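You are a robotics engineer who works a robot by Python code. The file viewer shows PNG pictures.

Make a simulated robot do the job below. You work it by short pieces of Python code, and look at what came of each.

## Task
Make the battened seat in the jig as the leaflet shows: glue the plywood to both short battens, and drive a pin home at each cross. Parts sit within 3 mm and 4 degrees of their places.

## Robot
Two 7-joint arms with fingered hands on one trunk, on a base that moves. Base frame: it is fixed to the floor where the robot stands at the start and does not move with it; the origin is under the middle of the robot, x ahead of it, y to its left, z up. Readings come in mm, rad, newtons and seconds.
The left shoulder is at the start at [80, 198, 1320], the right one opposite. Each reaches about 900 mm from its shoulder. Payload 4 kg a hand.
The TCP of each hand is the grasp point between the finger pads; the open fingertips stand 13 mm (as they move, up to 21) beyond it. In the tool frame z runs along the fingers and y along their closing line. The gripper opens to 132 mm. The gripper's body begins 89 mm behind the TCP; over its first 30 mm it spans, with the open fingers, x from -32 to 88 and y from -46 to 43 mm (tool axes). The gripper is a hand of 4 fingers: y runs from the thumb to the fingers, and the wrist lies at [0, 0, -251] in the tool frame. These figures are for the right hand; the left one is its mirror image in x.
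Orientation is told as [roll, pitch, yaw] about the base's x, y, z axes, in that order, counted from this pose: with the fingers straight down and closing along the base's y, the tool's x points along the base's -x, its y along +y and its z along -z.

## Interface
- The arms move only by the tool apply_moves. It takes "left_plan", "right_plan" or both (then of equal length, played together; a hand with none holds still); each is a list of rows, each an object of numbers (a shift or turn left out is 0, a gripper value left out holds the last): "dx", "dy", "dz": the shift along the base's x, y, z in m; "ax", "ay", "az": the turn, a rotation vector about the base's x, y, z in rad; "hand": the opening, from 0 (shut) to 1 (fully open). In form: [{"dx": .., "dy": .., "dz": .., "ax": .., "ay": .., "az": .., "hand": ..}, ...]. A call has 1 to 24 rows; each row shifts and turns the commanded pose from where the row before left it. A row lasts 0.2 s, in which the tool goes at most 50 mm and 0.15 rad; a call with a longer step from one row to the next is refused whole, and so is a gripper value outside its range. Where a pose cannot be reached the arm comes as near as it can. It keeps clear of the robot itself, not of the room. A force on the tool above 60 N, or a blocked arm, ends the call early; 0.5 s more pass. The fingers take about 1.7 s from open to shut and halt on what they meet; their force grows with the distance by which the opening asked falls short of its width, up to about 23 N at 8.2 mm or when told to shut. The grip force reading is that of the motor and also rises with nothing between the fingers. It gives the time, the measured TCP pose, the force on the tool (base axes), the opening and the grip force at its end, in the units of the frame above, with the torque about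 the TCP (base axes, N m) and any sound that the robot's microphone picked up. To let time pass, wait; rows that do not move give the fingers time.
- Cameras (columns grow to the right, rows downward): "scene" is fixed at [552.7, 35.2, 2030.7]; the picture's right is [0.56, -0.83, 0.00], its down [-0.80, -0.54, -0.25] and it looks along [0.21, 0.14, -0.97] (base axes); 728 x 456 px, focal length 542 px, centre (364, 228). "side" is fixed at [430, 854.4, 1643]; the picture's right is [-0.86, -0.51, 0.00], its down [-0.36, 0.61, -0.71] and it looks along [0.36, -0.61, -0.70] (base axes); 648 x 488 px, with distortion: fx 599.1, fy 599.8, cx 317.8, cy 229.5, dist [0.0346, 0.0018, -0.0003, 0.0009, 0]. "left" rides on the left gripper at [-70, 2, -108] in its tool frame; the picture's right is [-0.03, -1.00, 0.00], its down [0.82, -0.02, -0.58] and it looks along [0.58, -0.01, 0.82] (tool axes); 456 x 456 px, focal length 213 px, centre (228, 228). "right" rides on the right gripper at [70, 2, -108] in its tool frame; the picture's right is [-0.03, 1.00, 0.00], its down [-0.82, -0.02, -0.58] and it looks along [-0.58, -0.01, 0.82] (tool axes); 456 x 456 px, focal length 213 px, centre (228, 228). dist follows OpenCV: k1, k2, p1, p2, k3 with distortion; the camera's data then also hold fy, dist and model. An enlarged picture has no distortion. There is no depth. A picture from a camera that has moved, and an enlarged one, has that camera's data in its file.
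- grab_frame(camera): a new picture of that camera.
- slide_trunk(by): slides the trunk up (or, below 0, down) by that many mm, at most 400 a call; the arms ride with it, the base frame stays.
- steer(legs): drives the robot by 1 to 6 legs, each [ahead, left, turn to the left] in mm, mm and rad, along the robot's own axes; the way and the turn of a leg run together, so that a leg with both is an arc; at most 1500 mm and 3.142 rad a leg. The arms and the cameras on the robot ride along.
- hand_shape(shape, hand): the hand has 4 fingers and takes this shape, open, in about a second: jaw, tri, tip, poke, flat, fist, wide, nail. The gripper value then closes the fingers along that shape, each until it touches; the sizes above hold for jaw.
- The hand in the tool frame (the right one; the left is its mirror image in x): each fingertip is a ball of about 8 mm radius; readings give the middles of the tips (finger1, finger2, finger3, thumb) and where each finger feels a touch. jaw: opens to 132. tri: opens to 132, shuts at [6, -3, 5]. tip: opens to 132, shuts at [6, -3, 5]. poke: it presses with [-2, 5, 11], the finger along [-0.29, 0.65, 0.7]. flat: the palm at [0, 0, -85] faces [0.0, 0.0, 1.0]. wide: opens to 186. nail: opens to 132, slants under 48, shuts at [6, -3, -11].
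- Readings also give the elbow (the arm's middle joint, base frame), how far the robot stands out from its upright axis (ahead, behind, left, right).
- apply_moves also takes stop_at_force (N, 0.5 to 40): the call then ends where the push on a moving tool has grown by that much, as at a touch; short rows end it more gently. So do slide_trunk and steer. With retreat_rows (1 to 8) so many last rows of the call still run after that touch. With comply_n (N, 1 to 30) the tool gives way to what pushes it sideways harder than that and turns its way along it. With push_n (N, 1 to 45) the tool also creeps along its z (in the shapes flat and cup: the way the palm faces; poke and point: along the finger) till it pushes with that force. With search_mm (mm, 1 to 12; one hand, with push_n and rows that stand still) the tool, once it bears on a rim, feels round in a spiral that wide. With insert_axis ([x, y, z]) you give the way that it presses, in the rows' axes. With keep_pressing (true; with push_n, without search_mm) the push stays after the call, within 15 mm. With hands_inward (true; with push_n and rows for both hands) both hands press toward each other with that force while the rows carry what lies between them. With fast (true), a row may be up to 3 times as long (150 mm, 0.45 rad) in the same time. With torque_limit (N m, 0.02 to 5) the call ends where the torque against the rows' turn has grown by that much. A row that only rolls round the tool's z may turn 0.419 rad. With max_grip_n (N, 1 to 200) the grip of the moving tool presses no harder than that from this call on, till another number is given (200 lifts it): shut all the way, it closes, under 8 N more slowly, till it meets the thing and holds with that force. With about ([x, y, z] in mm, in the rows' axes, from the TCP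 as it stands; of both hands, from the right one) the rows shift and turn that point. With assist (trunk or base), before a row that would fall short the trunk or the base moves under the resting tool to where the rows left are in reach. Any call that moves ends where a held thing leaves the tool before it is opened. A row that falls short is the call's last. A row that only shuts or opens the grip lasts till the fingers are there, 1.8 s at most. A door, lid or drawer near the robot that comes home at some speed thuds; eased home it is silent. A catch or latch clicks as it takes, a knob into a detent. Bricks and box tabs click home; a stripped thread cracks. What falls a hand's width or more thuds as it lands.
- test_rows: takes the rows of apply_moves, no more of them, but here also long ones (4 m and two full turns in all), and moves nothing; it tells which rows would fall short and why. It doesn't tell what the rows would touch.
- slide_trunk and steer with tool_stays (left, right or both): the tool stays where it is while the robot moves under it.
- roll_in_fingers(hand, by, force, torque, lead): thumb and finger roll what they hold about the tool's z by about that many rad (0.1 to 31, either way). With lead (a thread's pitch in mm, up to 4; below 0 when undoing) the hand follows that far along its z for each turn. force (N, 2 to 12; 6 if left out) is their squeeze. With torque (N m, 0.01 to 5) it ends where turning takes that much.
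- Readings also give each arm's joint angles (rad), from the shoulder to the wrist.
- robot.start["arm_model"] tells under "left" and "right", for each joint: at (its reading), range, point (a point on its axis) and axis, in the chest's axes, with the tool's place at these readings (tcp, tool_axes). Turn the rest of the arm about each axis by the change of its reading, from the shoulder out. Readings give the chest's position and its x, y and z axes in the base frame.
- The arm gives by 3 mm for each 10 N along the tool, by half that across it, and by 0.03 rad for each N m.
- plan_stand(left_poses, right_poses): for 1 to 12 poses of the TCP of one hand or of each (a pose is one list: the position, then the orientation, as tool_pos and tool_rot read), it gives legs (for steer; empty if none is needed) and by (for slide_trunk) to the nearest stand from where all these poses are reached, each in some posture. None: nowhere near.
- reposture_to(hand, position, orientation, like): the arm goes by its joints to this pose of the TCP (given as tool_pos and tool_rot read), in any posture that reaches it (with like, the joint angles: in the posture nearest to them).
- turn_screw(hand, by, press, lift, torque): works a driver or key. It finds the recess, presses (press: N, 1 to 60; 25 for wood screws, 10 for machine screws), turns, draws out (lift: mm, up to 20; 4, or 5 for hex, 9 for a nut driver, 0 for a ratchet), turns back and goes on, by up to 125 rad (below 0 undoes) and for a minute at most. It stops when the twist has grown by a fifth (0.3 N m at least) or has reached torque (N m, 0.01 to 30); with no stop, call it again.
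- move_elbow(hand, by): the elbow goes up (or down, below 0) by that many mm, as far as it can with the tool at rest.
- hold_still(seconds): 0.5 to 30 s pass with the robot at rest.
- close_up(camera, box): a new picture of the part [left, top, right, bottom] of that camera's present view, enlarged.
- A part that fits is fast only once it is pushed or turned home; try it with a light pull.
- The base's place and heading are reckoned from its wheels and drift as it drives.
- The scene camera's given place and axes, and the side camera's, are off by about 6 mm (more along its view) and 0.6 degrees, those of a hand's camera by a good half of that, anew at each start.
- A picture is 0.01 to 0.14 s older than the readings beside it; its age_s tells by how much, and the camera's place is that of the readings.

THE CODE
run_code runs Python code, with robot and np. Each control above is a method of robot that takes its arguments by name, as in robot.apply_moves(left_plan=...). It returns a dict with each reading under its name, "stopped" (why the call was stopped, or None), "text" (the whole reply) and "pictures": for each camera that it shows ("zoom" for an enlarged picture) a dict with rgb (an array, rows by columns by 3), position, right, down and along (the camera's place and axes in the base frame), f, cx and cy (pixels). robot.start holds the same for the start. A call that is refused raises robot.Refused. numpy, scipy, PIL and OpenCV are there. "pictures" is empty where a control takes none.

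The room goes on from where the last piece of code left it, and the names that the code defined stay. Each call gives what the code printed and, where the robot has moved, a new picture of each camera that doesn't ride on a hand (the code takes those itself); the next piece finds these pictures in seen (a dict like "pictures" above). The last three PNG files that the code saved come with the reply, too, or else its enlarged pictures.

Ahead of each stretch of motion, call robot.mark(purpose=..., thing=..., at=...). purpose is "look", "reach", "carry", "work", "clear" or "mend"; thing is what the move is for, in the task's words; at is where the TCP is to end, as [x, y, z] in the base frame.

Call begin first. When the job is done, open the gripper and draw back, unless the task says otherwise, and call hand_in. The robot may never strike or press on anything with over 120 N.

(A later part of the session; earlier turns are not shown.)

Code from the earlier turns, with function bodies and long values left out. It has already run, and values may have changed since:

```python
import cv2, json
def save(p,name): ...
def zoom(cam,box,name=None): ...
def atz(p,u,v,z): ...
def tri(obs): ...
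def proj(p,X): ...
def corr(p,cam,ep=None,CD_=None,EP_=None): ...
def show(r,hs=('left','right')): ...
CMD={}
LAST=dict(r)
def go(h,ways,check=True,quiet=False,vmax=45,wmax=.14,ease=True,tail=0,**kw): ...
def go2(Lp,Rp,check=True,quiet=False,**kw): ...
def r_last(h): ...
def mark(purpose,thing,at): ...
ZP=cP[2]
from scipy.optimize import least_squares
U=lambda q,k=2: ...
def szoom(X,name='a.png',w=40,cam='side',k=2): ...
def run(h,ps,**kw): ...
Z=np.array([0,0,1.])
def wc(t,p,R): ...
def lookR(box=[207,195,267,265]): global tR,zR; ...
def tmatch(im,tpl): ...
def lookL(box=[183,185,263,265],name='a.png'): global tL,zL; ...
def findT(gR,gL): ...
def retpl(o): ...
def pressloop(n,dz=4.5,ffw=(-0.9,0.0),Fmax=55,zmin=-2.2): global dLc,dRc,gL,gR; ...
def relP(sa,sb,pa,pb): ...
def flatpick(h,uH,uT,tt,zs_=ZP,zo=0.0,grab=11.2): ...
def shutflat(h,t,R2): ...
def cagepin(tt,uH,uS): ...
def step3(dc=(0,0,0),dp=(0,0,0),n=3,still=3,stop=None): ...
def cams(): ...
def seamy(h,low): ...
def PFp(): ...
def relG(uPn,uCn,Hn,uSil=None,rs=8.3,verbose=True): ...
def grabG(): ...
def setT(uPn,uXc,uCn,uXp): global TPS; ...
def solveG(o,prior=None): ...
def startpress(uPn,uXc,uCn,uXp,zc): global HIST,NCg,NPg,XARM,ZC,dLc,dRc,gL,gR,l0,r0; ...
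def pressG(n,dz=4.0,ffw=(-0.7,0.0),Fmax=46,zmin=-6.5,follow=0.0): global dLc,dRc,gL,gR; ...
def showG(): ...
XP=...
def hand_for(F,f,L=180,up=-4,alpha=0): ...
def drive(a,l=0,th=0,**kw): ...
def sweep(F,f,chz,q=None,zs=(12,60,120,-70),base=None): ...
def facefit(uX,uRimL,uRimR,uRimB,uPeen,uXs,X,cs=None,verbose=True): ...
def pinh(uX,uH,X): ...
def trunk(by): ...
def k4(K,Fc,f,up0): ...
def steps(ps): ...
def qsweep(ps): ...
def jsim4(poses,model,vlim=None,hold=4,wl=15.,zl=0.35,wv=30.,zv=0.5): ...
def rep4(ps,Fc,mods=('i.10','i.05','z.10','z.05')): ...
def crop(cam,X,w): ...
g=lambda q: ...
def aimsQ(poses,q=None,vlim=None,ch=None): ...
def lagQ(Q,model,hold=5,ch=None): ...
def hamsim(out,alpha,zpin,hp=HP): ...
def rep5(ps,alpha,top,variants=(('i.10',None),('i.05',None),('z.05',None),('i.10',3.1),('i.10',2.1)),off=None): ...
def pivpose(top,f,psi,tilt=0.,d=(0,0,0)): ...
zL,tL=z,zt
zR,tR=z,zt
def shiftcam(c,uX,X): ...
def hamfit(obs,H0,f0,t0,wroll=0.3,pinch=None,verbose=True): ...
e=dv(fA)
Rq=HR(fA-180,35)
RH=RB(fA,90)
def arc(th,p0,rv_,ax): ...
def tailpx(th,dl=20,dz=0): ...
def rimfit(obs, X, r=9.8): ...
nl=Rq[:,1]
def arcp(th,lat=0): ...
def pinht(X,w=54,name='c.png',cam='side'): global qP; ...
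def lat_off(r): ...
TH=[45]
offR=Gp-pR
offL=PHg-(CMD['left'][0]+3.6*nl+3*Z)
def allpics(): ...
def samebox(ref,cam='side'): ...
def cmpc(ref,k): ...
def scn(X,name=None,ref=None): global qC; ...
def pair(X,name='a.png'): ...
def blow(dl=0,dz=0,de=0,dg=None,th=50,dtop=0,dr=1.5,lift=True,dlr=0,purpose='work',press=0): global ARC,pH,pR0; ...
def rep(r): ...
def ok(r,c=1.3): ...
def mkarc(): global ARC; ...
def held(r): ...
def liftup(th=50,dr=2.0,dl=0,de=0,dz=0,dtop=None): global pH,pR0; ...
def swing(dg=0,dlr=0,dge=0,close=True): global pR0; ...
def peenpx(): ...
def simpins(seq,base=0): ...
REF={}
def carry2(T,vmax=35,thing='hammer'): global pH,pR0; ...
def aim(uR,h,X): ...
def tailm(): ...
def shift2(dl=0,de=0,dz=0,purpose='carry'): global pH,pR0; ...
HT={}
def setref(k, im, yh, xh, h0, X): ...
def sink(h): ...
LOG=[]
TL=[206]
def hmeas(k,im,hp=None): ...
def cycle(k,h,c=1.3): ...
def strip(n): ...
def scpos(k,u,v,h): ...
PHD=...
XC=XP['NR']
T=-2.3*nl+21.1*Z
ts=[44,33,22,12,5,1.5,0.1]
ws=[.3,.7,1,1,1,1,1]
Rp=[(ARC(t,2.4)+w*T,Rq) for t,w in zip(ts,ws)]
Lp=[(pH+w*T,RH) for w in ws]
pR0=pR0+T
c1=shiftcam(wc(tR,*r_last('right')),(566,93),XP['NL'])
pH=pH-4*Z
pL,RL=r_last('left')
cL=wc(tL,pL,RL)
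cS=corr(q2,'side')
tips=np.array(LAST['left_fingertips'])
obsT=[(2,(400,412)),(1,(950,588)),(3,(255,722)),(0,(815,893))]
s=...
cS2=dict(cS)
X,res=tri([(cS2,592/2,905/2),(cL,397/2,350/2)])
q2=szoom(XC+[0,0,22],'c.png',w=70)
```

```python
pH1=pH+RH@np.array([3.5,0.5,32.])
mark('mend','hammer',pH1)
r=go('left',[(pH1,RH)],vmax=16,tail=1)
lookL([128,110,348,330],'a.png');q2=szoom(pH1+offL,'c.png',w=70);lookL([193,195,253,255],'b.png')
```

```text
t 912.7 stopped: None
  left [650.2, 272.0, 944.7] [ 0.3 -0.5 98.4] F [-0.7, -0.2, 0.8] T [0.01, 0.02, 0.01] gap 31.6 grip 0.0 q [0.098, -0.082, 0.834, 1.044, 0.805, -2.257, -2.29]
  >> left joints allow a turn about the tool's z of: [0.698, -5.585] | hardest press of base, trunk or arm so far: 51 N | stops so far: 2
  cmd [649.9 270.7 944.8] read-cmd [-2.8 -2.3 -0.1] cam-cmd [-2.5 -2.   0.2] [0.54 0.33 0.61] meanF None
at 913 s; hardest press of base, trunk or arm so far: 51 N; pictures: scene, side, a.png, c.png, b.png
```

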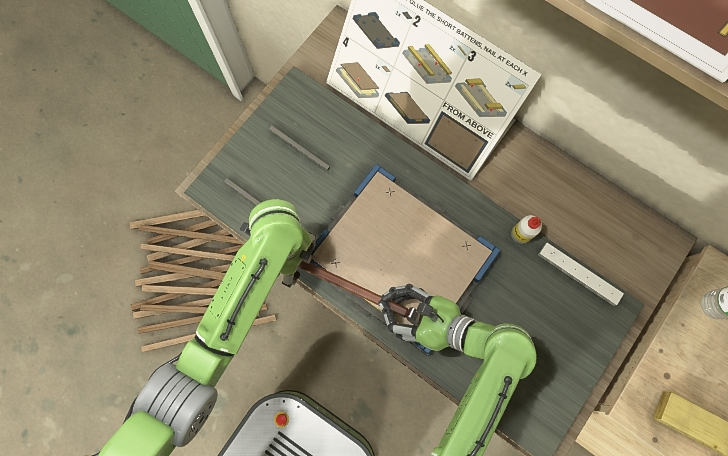

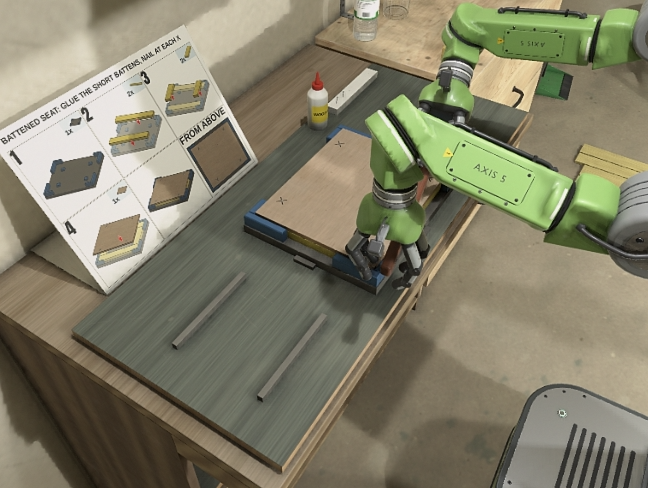

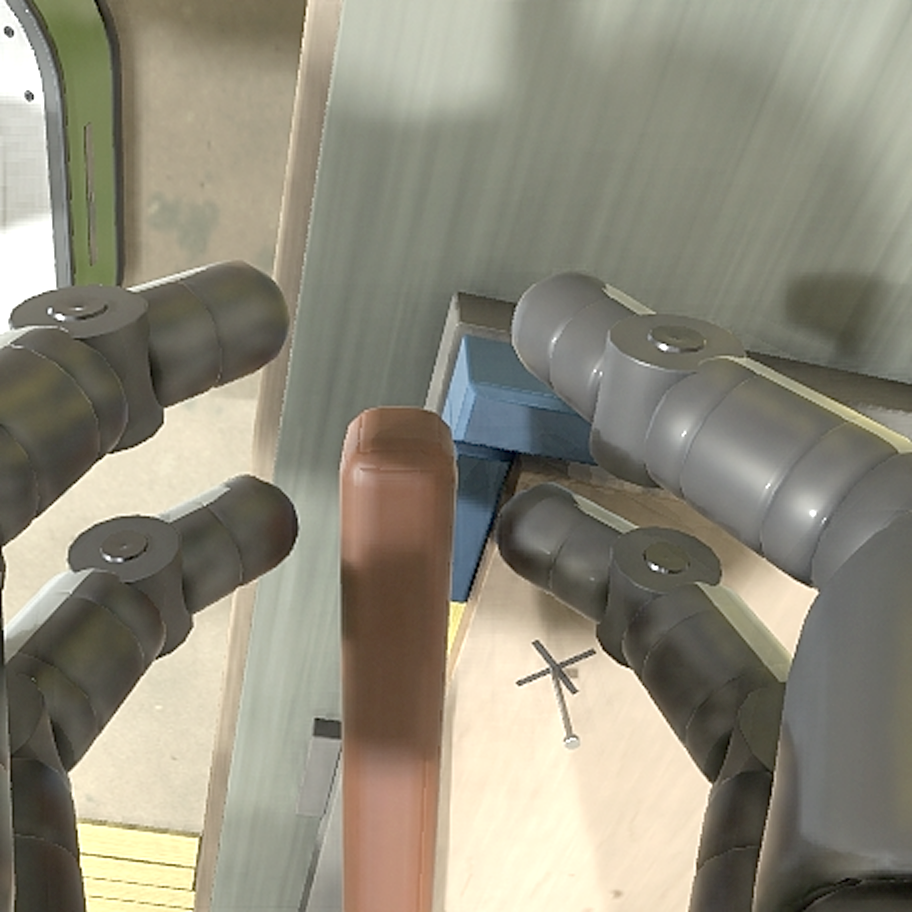

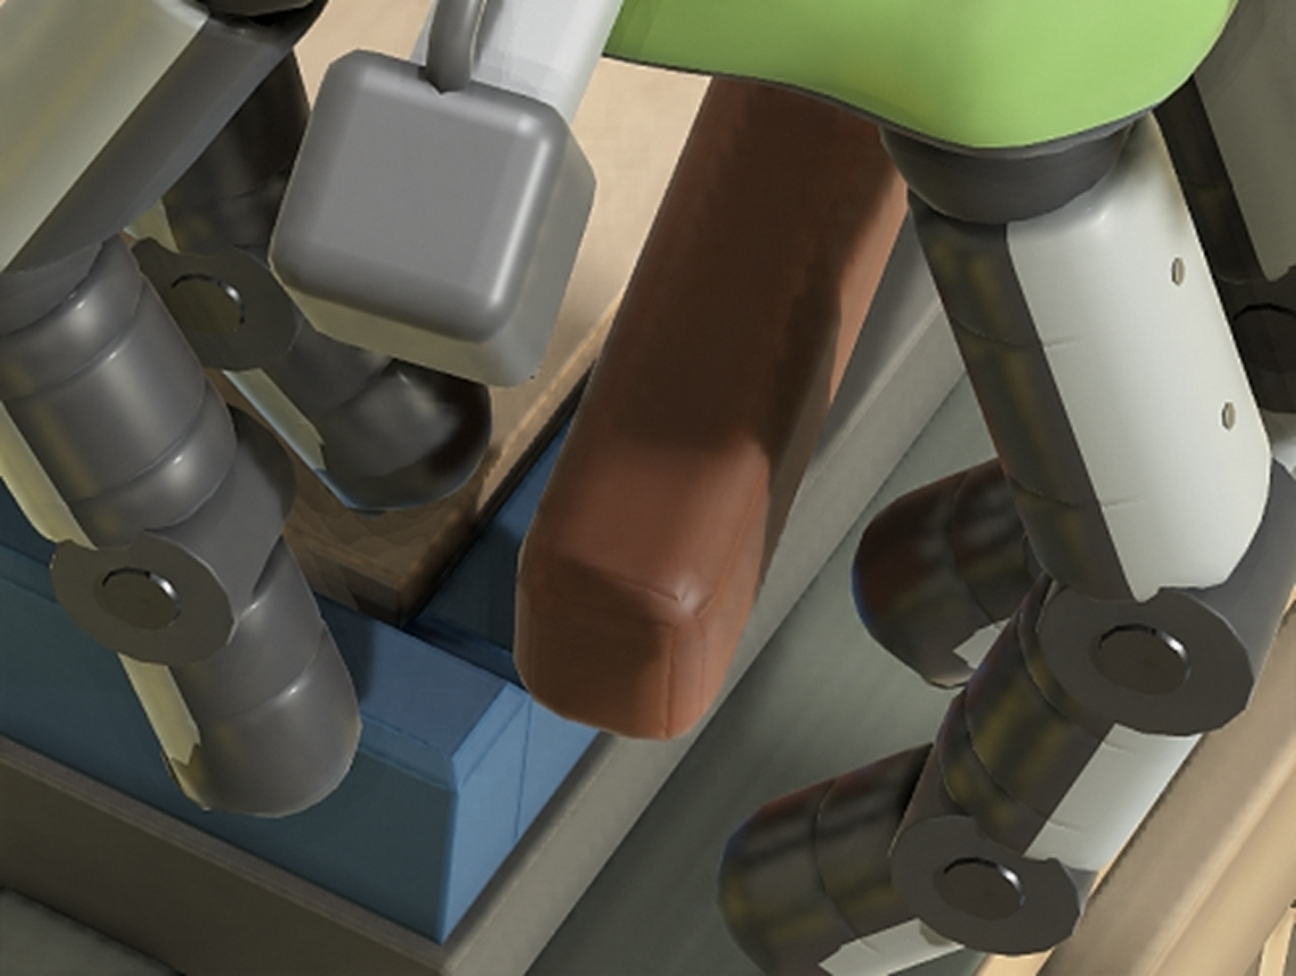

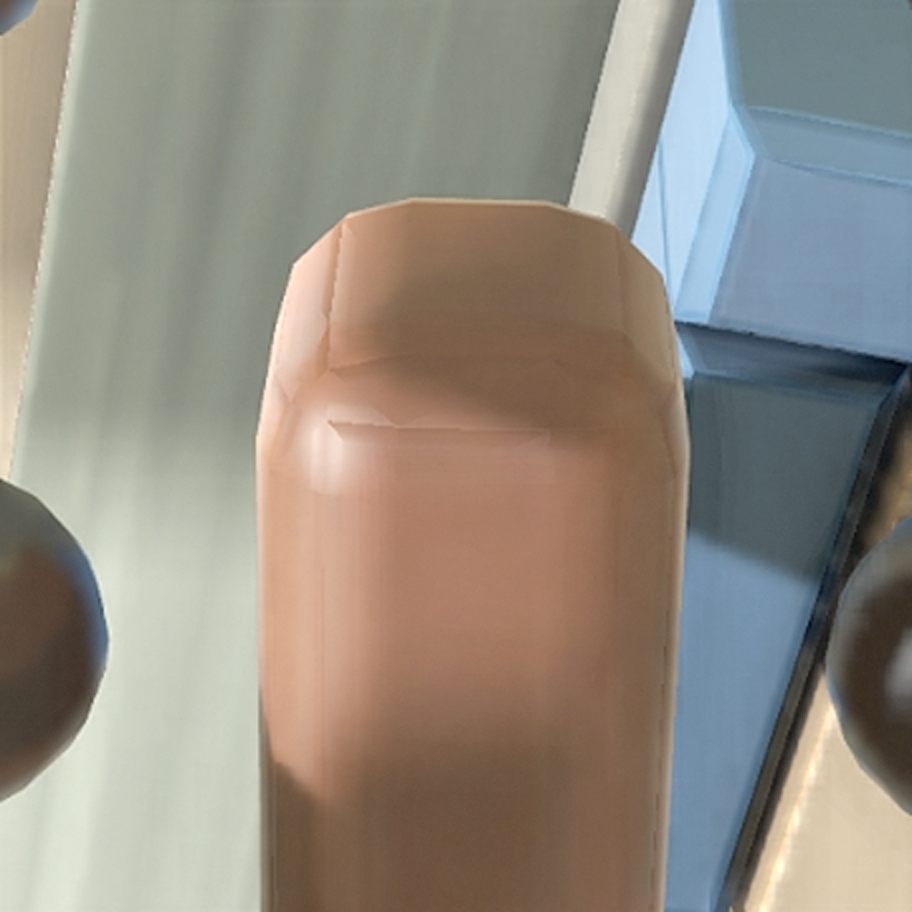

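```python
pH1=pH1+[0,0,-1.0]
mark('mend','hammer',pH1)
r=run('left',[(pH1,RH,0.24),(pH1,RH,0.0)]);show(r,('right',))
lookL([193,195,253,255],'a.png');lookR([128,110,348,330])
pL,RL=r_last('left');pr,Rr=r_last('right');PHg=pL+RL@[17.5,0,4.3];Gp=pr+Rr@[-18.3,1,4.0];print(PHg,Gp,np.linalg.norm(Gp-PHg),pH1+offL,CMD['right'][0]+offR,np.linalg.norm(pH1+offL-CMD['right'][0]-offR))
```

```text
t 914.7 stopped: None
  left [650.1, 272.7, 944.4] [ 0.3 -0.6 98.4] F [-1.0, 0.6, -0.3] T [0.0, 0.01, -0.01] gap 5.6 grip 22.8 q [0.099, -0.082, 0.831, 1.044, 0.803, -2.253, -2.293]
  >> left joints allow a turn about the tool's z of: [0.698, -5.585] | hardest press of base, trunk or arm so far: 51 N | stops so far: 2
 tips [[-17.9, 5.0, 3.3], [17.8, 12.5, 5.5], [17.4, -14.9, 5.0], [-18.4, -4.8, 4.0]] touch [None, [17.9, 7.8, 4.9], [18.4, -10.3, 4.8], None] meanF None
t 914.7 stopped: None
  right [680.9, 56.8, 991.5] [ -0.1  55.  -82. ] F [0.1, -0.9, -3.1] T [0.06, -0.01, -0.01] gap 5.4 grip 23.1 q [-0.04, 0.145, 0.92, 0.367, 1.566, -1.902, 0.443]
  >> left joints allow a turn about the tool's z of: [0.698, -5.585] | hardest press of base, trunk or arm so far: 51 N | stops so far: 2
[649.5679405  251.85522172 939.92529531] [680.14450224  46.26580315 974.2135719 ] 210.659965505626 [649.99735109 253.9223951  938.55676393] [680.74090375  49.24463983 973.06065974] 209.83009403460954
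at 915 s; hardest press of base, trunk or arm so far: 51 N; pictures: scene, side, a.png, b.png
```

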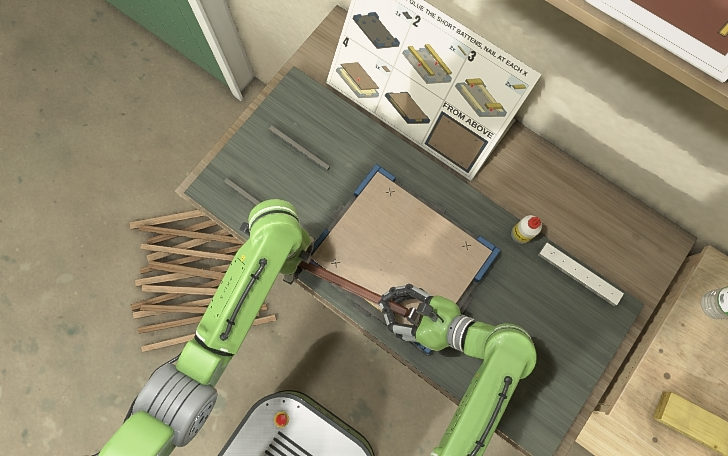

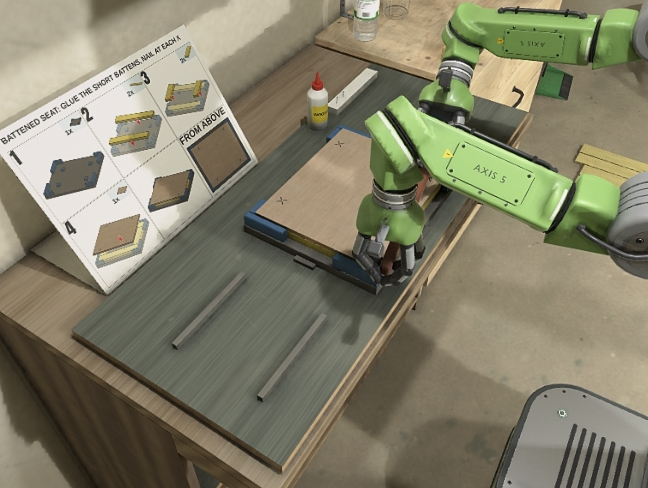

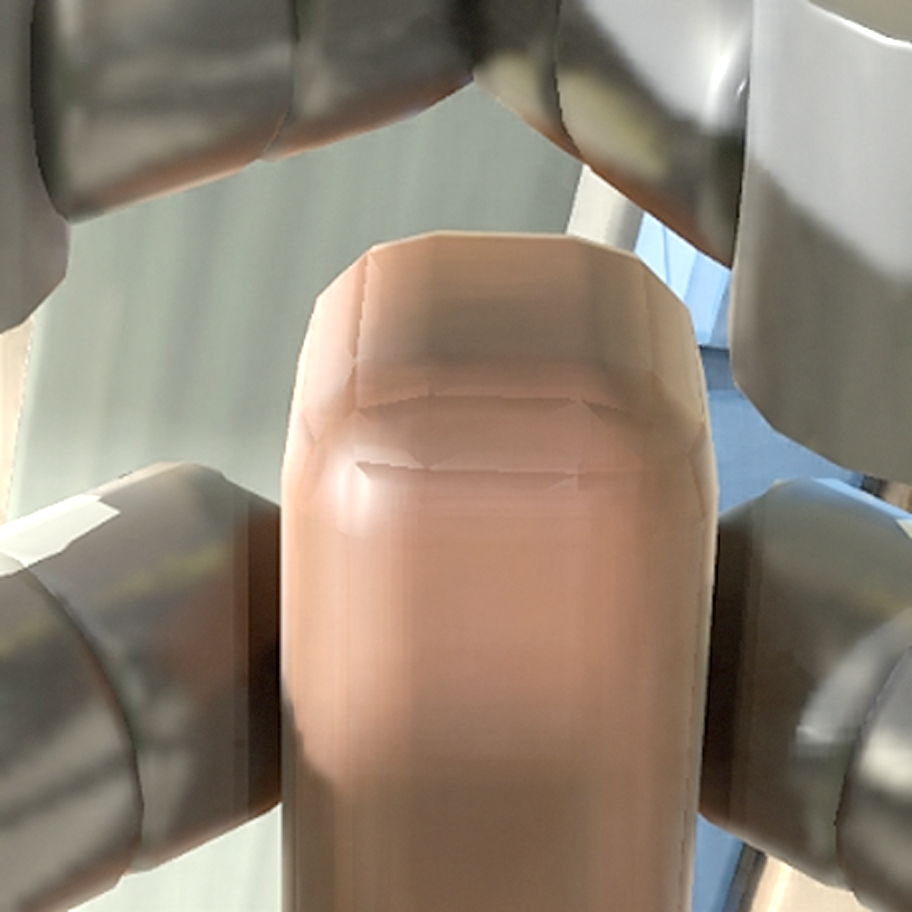

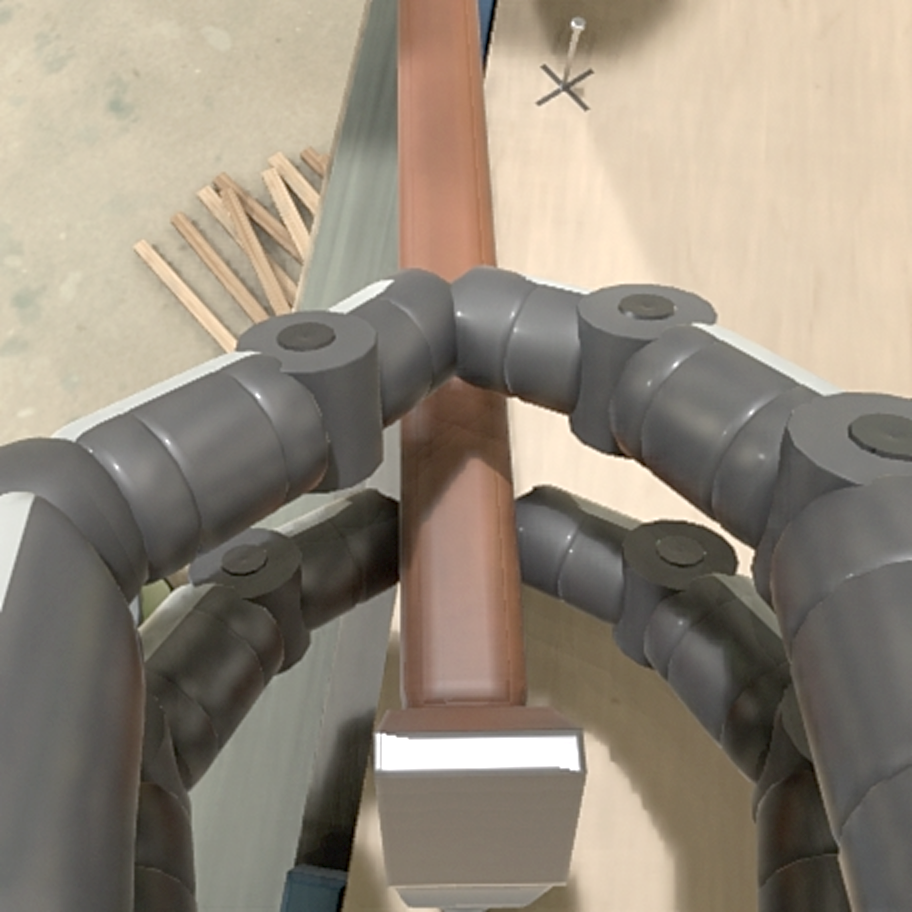

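```python
zs=szoom(XC+[0,0,22],'a.png',w=60,cam='scene');cs=corr(zs,'scene')
c1=shiftcam(wc(tR,*r_last('right')),(565,88),XP['NL'])
Xp,res=tri([(cs,655/2,290/2),(c1,480/2,752/2)]);print(Xp,res,'cross px',proj(cs,XP['NR'])*2)
H_=pH1+offL;G_=CMD['right'][0]+offR;tilt=np.degrees(np.arcsin((Gp-PHg)[2]/np.linalg.norm(Gp-PHg)));print('tilt',tilt)
for tl in (tilt,tilt-1):
    a=np.radians(tl);ee=np.cos(a)*e+np.sin(a)*Z;uu=-np.sin(a)*e+np.cos(a)*Z
    zp=Gp[2]+2+41*np.sin(a)+43.5*np.cos(a);Xs=atz(cs,655/2,290/2,zp);Hd=Xs-43.5*uu
    d=Hd-PHD['NR'];print('zp',zp.round(1),'head-pin lat %.1f along %.1f'%(d@nl,d@e),'level:',round(d@e+251*(1-np.cos(a)),1))
```

```text
[ 683.44071167   16.30127283 1005.83474048] [0.1745793245063834, 0.1745793245063566] cross px [704.41046003 478.6789669 ]
tilt 9.367480453657592
zp 1025.8 head-pin lat -1.8 along -7.2 level: -3.8
zp 1025.2 head-pin lat -1.7 along -7.9 level: -5.2
at 915 s; hardest press of base, trunk or arm so far: 51 N; pictures: a.png
```

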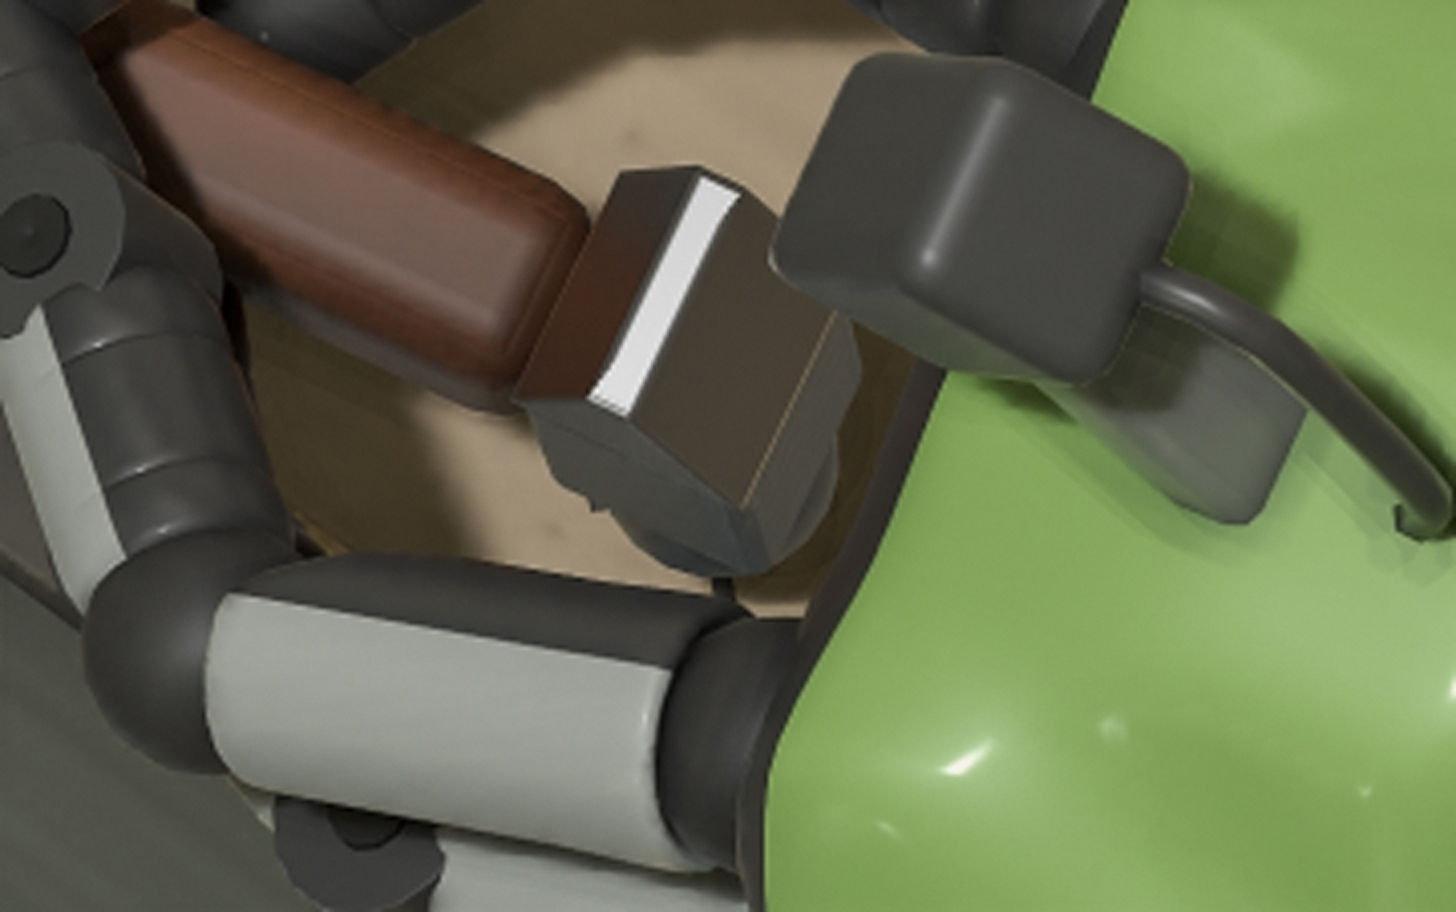

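```python
pHn=pH1+4.5*e+2*nl;pHn[2]=957.1+20.5
rel=(CMD['right'][0]+offR)-(pH1+offL);rad=np.linalg.norm(rel);lat=rel@nl;a0_=np.degrees(np.arcsin(rel[2]/rad));print(rad,lat,a0_)
def GRp(ph,a,rd): a=np.radians(a);return ph+offL+rd*(np.cos(a)*e+np.sin(a)*Z)+lat*nl-offR
us=np.array([.08,.3,.53,.76,.94,1]);Lp=[];Rp=[]
for u in us:
    ph=pH1+(pHn-pH1)*u;Lp.append((ph,RH));Rp.append((GRp(ph,a0_+(49.4-a0_)*u,rad-2.5*min(1,2*u)),Rq))
mark('work','pin',Rp[-1][0]);r=go2(Lp,Rp,quiet=True);pH=pHn;pR0=GRp(pH,0,211.0);pR0[2]=969.6+18.6-1;TH[0]=50;rep(r)
lookR([148,130,328,400]);save(np.hstack([U(REF['zR']),U(zR)]),'b.png');im0=pair(XC);save(im0,'c.png');lookL([193,195,253,255],'a.png');print(pH,pR0)
```

```text
209.83009403460954 1.9587206255842515 9.464548117285778
t 916.3 stopped None heard None off 1.2 sep 27.6 FR [0.1, -2.9, -1.0] FL [-0.5, 1.7, -2.4] tail (174, 428.9) 
 Rtips [[-18.0, 15.0, 2.8], [-17.8, -12.6, 3.6]] Rtouch [[-18.0, 10.0, 4.4], [-18.3, -7.5, 3.8]] Ltips [[18.0, 10.7, 3.8], [17.6, -13.3, 4.3]] Ltouch [[18.2, 7.8, 5.4], [18.1, -10.1, 5.6]]
[652.47336344 266.5071047  977.6       ] [683.55941828  49.84115167 987.2       ]
at 916 s; hardest press of base, trunk or arm so far: 51 N; pictures: scene, side, b.png, c.png, a.png
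```

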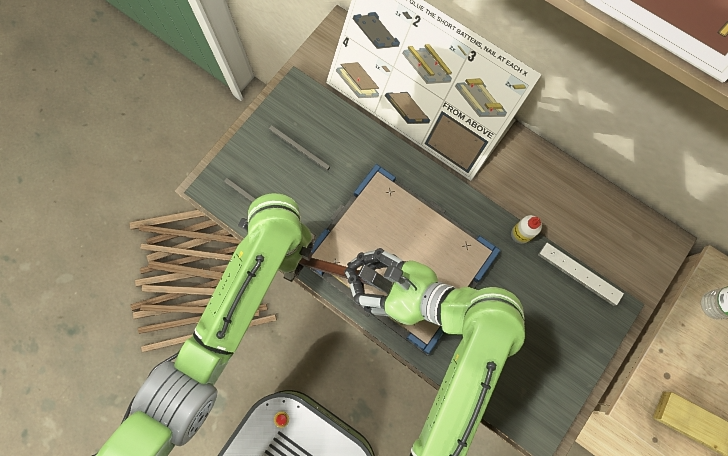

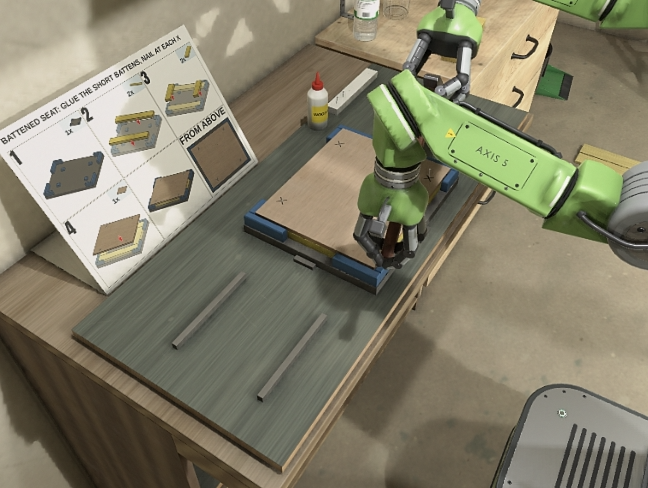

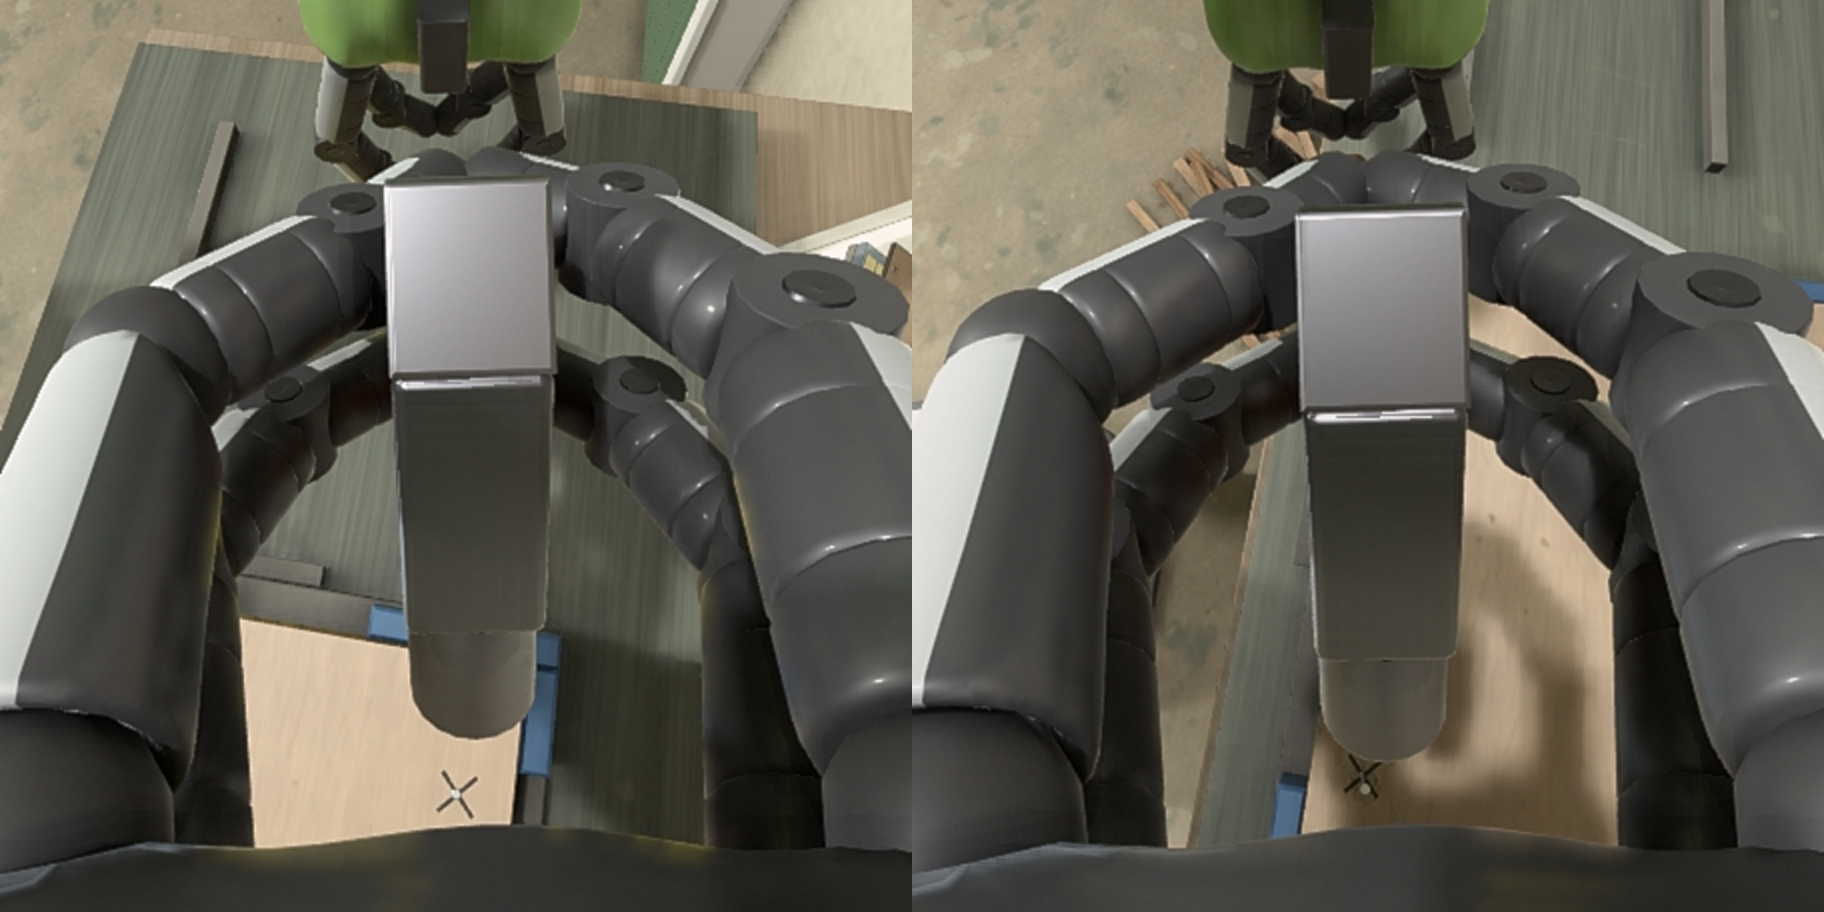

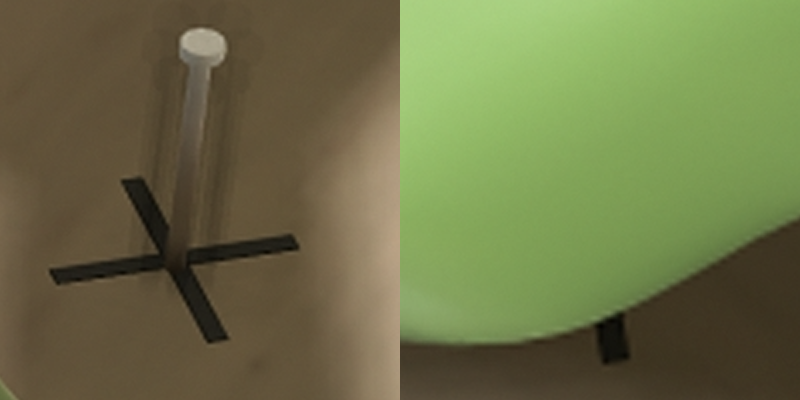

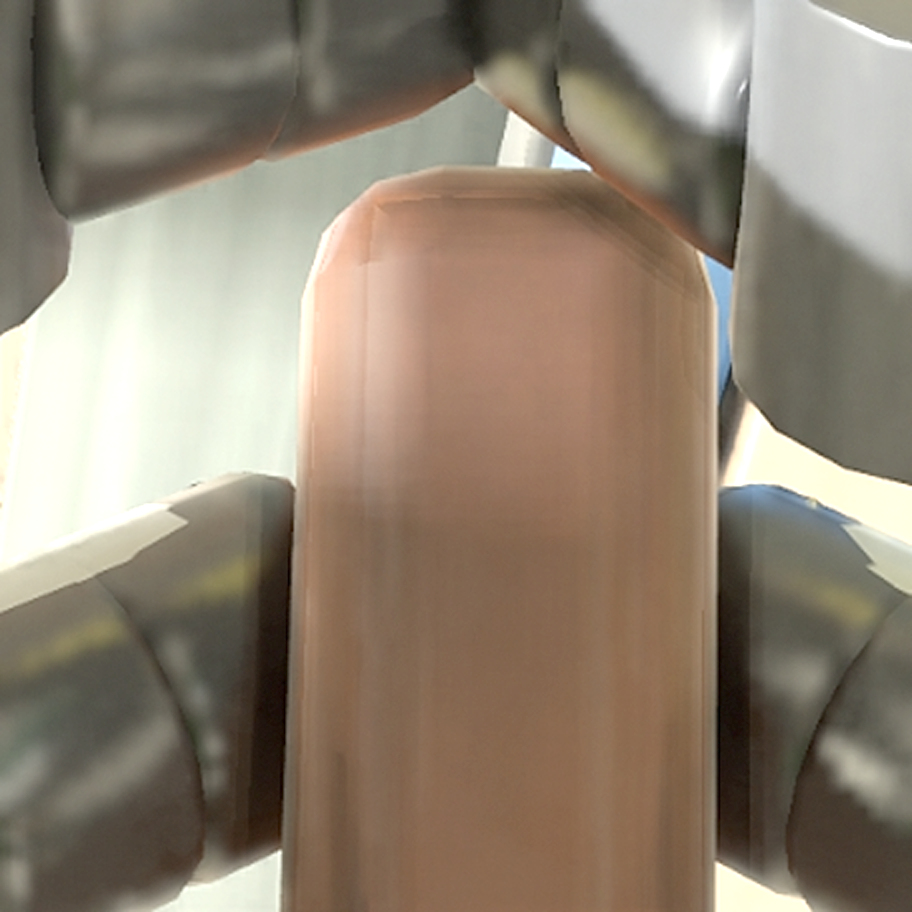

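```python
def setref(k,im,yh,xh,h0,X,xb):
    c=corr(crop('side',X+[0,0,11],54),'side');s=(proj(c,X+[0,0,2])-proj(c,X+[0,0,22]))[1]*2/20
    HT[k]=dict(tpl=im[yh-18:yh+18,xh-22:xh+22].copy(),y=yh,x=xh,h0=h0,s=s,xb=xb,h=h0);print('px/mm',s)
def hmeas(k,im,hp):
    d=HT[k];yc=int(d['y']+(d['h0']-hp)*d['s']);xc=int(d['xb']+(d['x']-d['xb'])*hp/d['h0']);y0=max(0,yc-48);sub=im[y0:yc+48,xc-30:xc+30]
    try: u,v=tmatch(sub,d['tpl'])
    except Exception: return -1,0,0
    return round(float(d['h0']-(y0+u[1]+18-d['y'])/d['s']),2),round(float(u[0]-8),1),round(float(v),2)
setref('NR',im0[:,:400],45,203,22.4,XC,178);print(hmeas('NR',im0,22.4))
def faceoff(k,uRef,kref,upeen,h):
    c1=shiftcam(wc(tR,*r_last('right')),uRef,XP[kref]);d=atz(c1,upeen[0]/2,upeen[1]/2,ZP+h+83.1)-PHD[k];print('peen-pin lat %.1f along %.1f'%(d@nl,d@e))
r=swing()
lookR([128,110,348,330]);zs=szoom(XC+[0,0,22],'a.png',w=60,cam='scene');lookL([193,195,253,255],'c.png')
```

```text
px/mm 10.028578118172174
(22.4, -0.0, 1.0)
swing t 920.8 None thud off 2.5 sep 27.3 F [-0.3, 0.5, -0.3]
at 921 s; hardest press of base, trunk or arm so far: 51 N; pictures: scene, side, b.png, a.png, c.png
```

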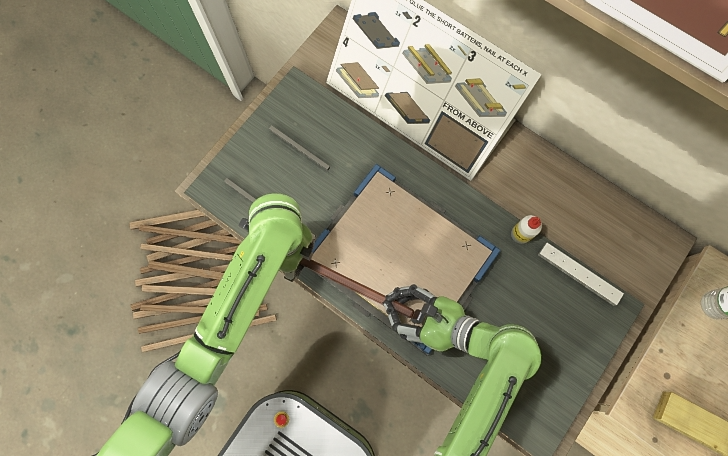

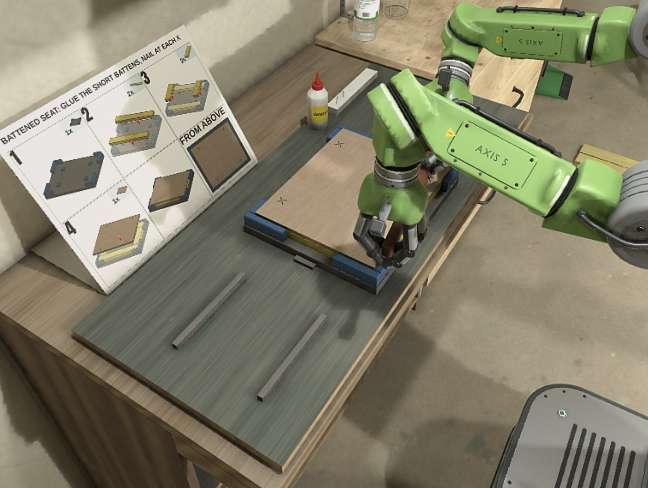

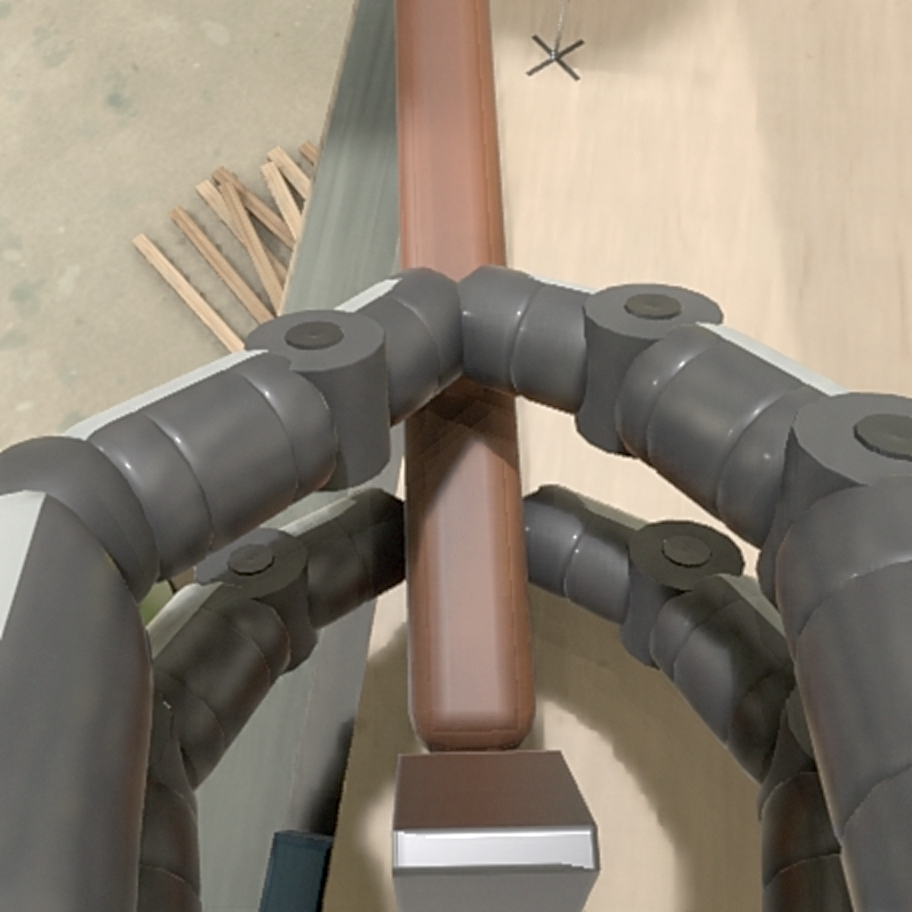

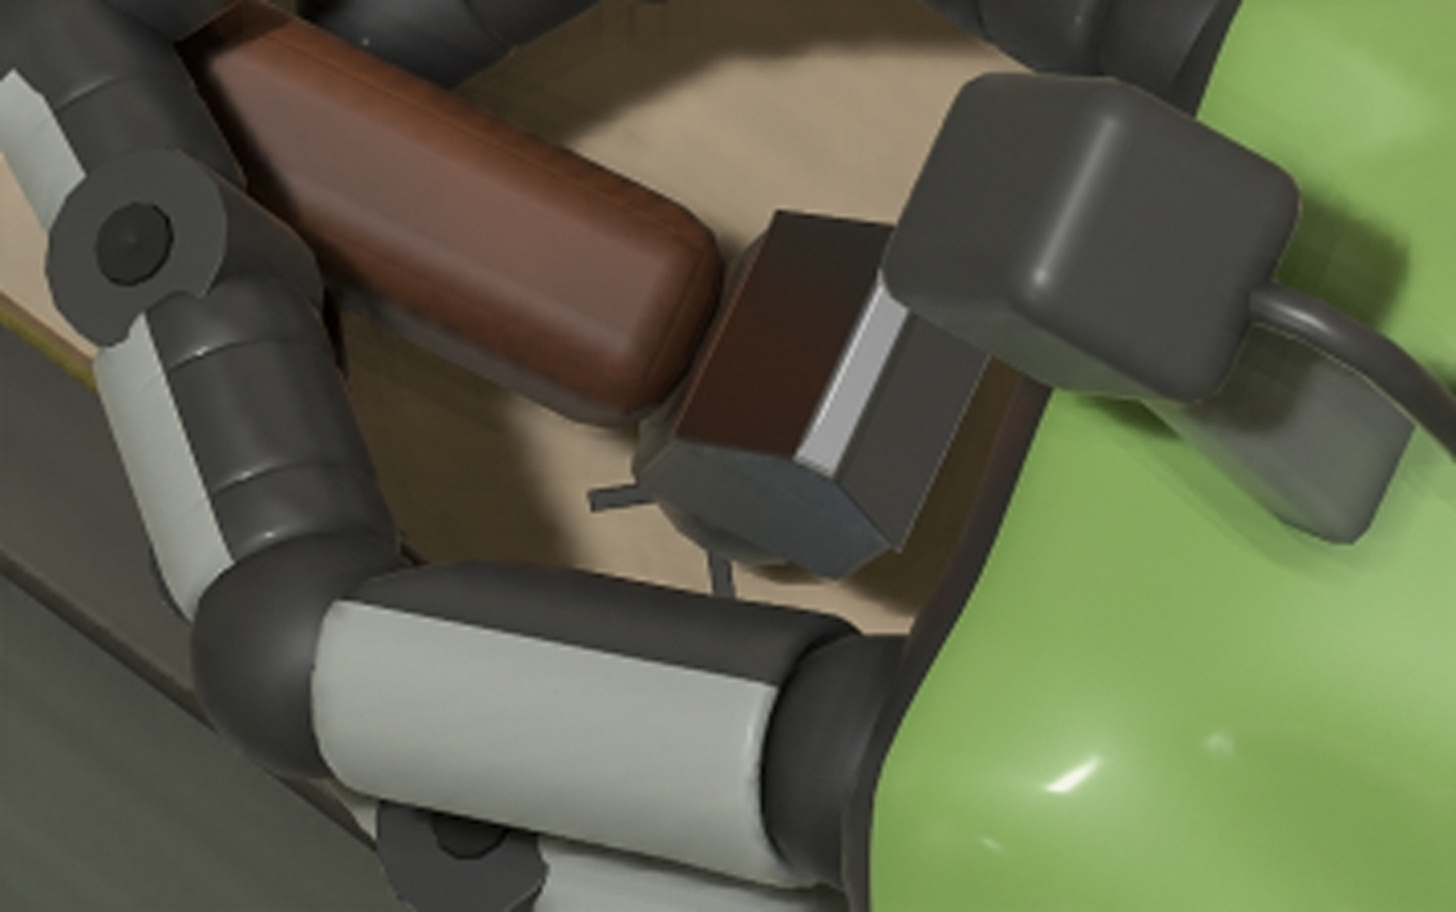

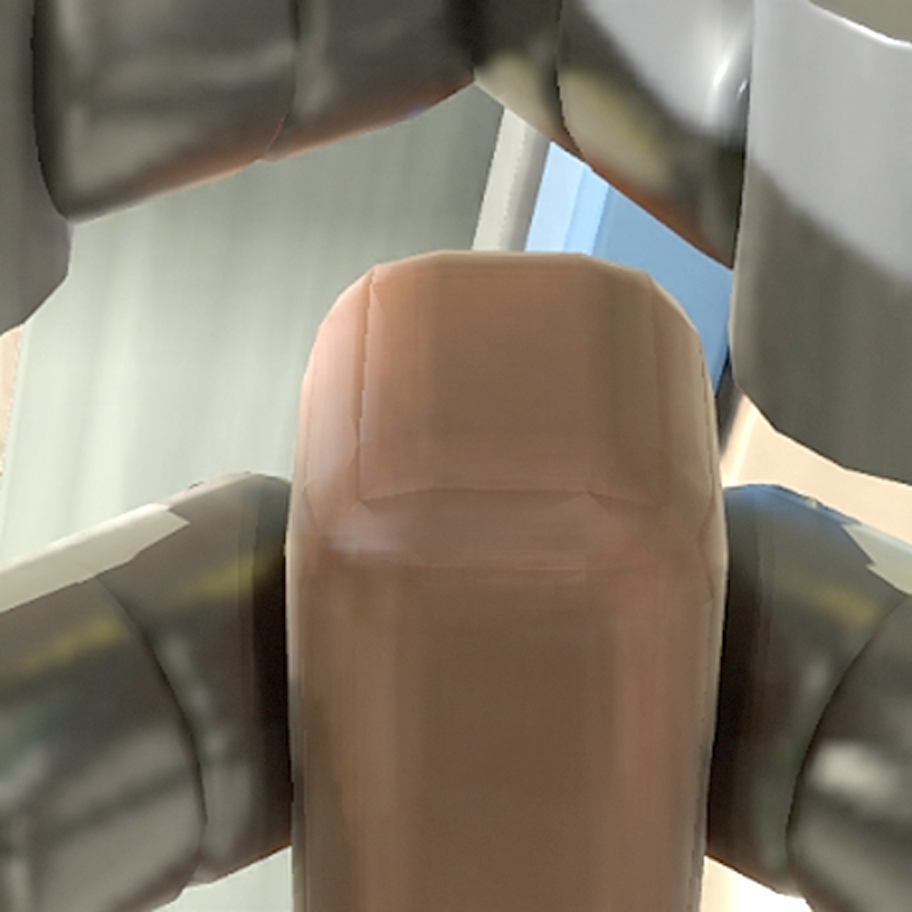

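```python
faceoff('NR',(555,57),'NL',(494,848),18.6)
HZ=[956.5];TT=[205]
def tailm():
    q=zoom('left',[193,195,253,255]);im=q['rgb'].astype(float);c=cv2.GaussianBlur((im[...,0]-im[...,1])/(im[...,0]+im[...,1]+1),(0,0),1.0)
    col=c[60:170,235:275].mean(1);ref=np.median(c[200:230,235:275]);i=len(col)-1
    while i>0 and col[i]>0.55*ref: i-=1
    y=60+i;row=c[y+75:y+100].mean(0);idx=np.where(row[110:375]>0.5*ref)[0]
    return 2*y,int(2*(idx[-1]-idx[0]))
def cycle(k,h,c=1.3,dge=0):
    """one blow on a pin of height h; returns the new height or None"""
    h1=max(1.2,h-sink(h));h2=max(1.2,h1-sink(h1))
    r=swing(dg=(969.6+h1-1.0)-pR0[2],dge=dge)
    if not held(r): return None
    lo=lat_off(r);pk=U(peenpx(),1)[228:];tl=TL[0]
    r=liftup(dz=(HZ[0]+(h1+h2)/2)-pH[2],dr=float(np.clip(3.2+(tl-TT[0])/35,2,4.5)),dl=-0.6*(lo-c) if abs(lo-c)>1.3 else 0)
    im=pair(XC);m=hmeas(k,im,h1);TL[0]=tailm()[0];LOG.append((k,h,m,lo,im,pk,zoom('left',[193,195,253,255])['rgb']));print('   ==',k,'h %.1f ->'%h,m)
    if not held(r): return None
    return m[0] if m[2]>0.6 else h1
def strip(n): save(np.hstack([np.vstack([l[4][:,50:350],cv2.resize(l[5],(300,150)),cv2.resize(l[6],(300,300))]) for l in LOG[-n:]]),'a.png')
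r=liftup(dz=(HZ[0]+17.1)-pH[2],dr=2.0,de=-3,dl=-1.0);im=pair(XC);m=hmeas('NR',im,18.6);print(m);TL[0]=tailm()[0]
h=m[0] if m[2]>.6 else 18.6
for i in range(2):
    if not held(r): break
    h=cycle('NR',h,dge=2.5 if i==0 else 0)
    if h is None or abs(LOG[-1][3]-1.3)>4: break
strip(2)
```

```text
peen-pin lat 4.0 along 2.4
t 922.4 stopped None heard None off 2.5 sep 27.3 FR [0.3, -1.4, -3.3] FL [0.7, -0.1, 0.8] tail (174, 402) 
 Rtips [[-17.0, 16.2, 4.2], [-18.4, -11.1, 5.2]] Rtouch [[-18.3, 10.9, 4.2], [-18.2, -7.4, 5.0]] Ltips [[17.8, 8.8, 4.5], [17.6, -13.3, 4.3]] Ltouch [[19.1, 6.9, 7.2], [18.4, -10.6, 5.9]]
(18.52, -0.1, 0.97)
swing t 927.2 None None off 0.2 sep 28.2 F [-0.1, 0.9, -1.6]
t 928.8 stopped None heard None off 0.2 sep 28.2 FR [0.4, -1.6, -2.9] FL [-0.9, 1.6, 0.2] tail (188, 404) 
 Rtips [[-17.7, 14.3, 4.9], [-17.6, -13.9, 3.8]] Rtouch [[-17.8, 9.3, 5.3], [-17.5, -9.1, 3.8]] Ltips [[18.4, 9.6, 4.4], [17.6, -13.3, 4.3]] Ltouch [[17.6, 7.4, 5.8], [18.3, -10.8, 5.4]]
   == NR h 18.5 -> (15.48, -1.5, 0.95)
swing t 933.1 None thud off 0.6 sep 27.4 F [-0.8, 0.0, -1.0]
t 934.7 stopped None heard None off 1.0 sep 26.7 FR [0.1, -0.7, -2.5] FL [-0.1, 0.9, 0.5] tail (192, 402) 
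 Rtips [[-18.5, 14.3, 4.6], [-17.8, -12.4, 6.0]] Rtouch [[-18.2, 10.7, 4.8], [-17.9, -8.0, 4.5]] Ltips [[18.4, 9.6, 4.4], [17.6, -13.3, 4.3]] Ltouch [[18.9, 6.9, 5.4], [17.5, -11.3, 6.2]]
   == NR h 15.5 -> (14.09, -0.2, 0.96)
at 935 s; hardest press of base, trunk or arm so far: 51 N; pictures: scene, side, a.png
```

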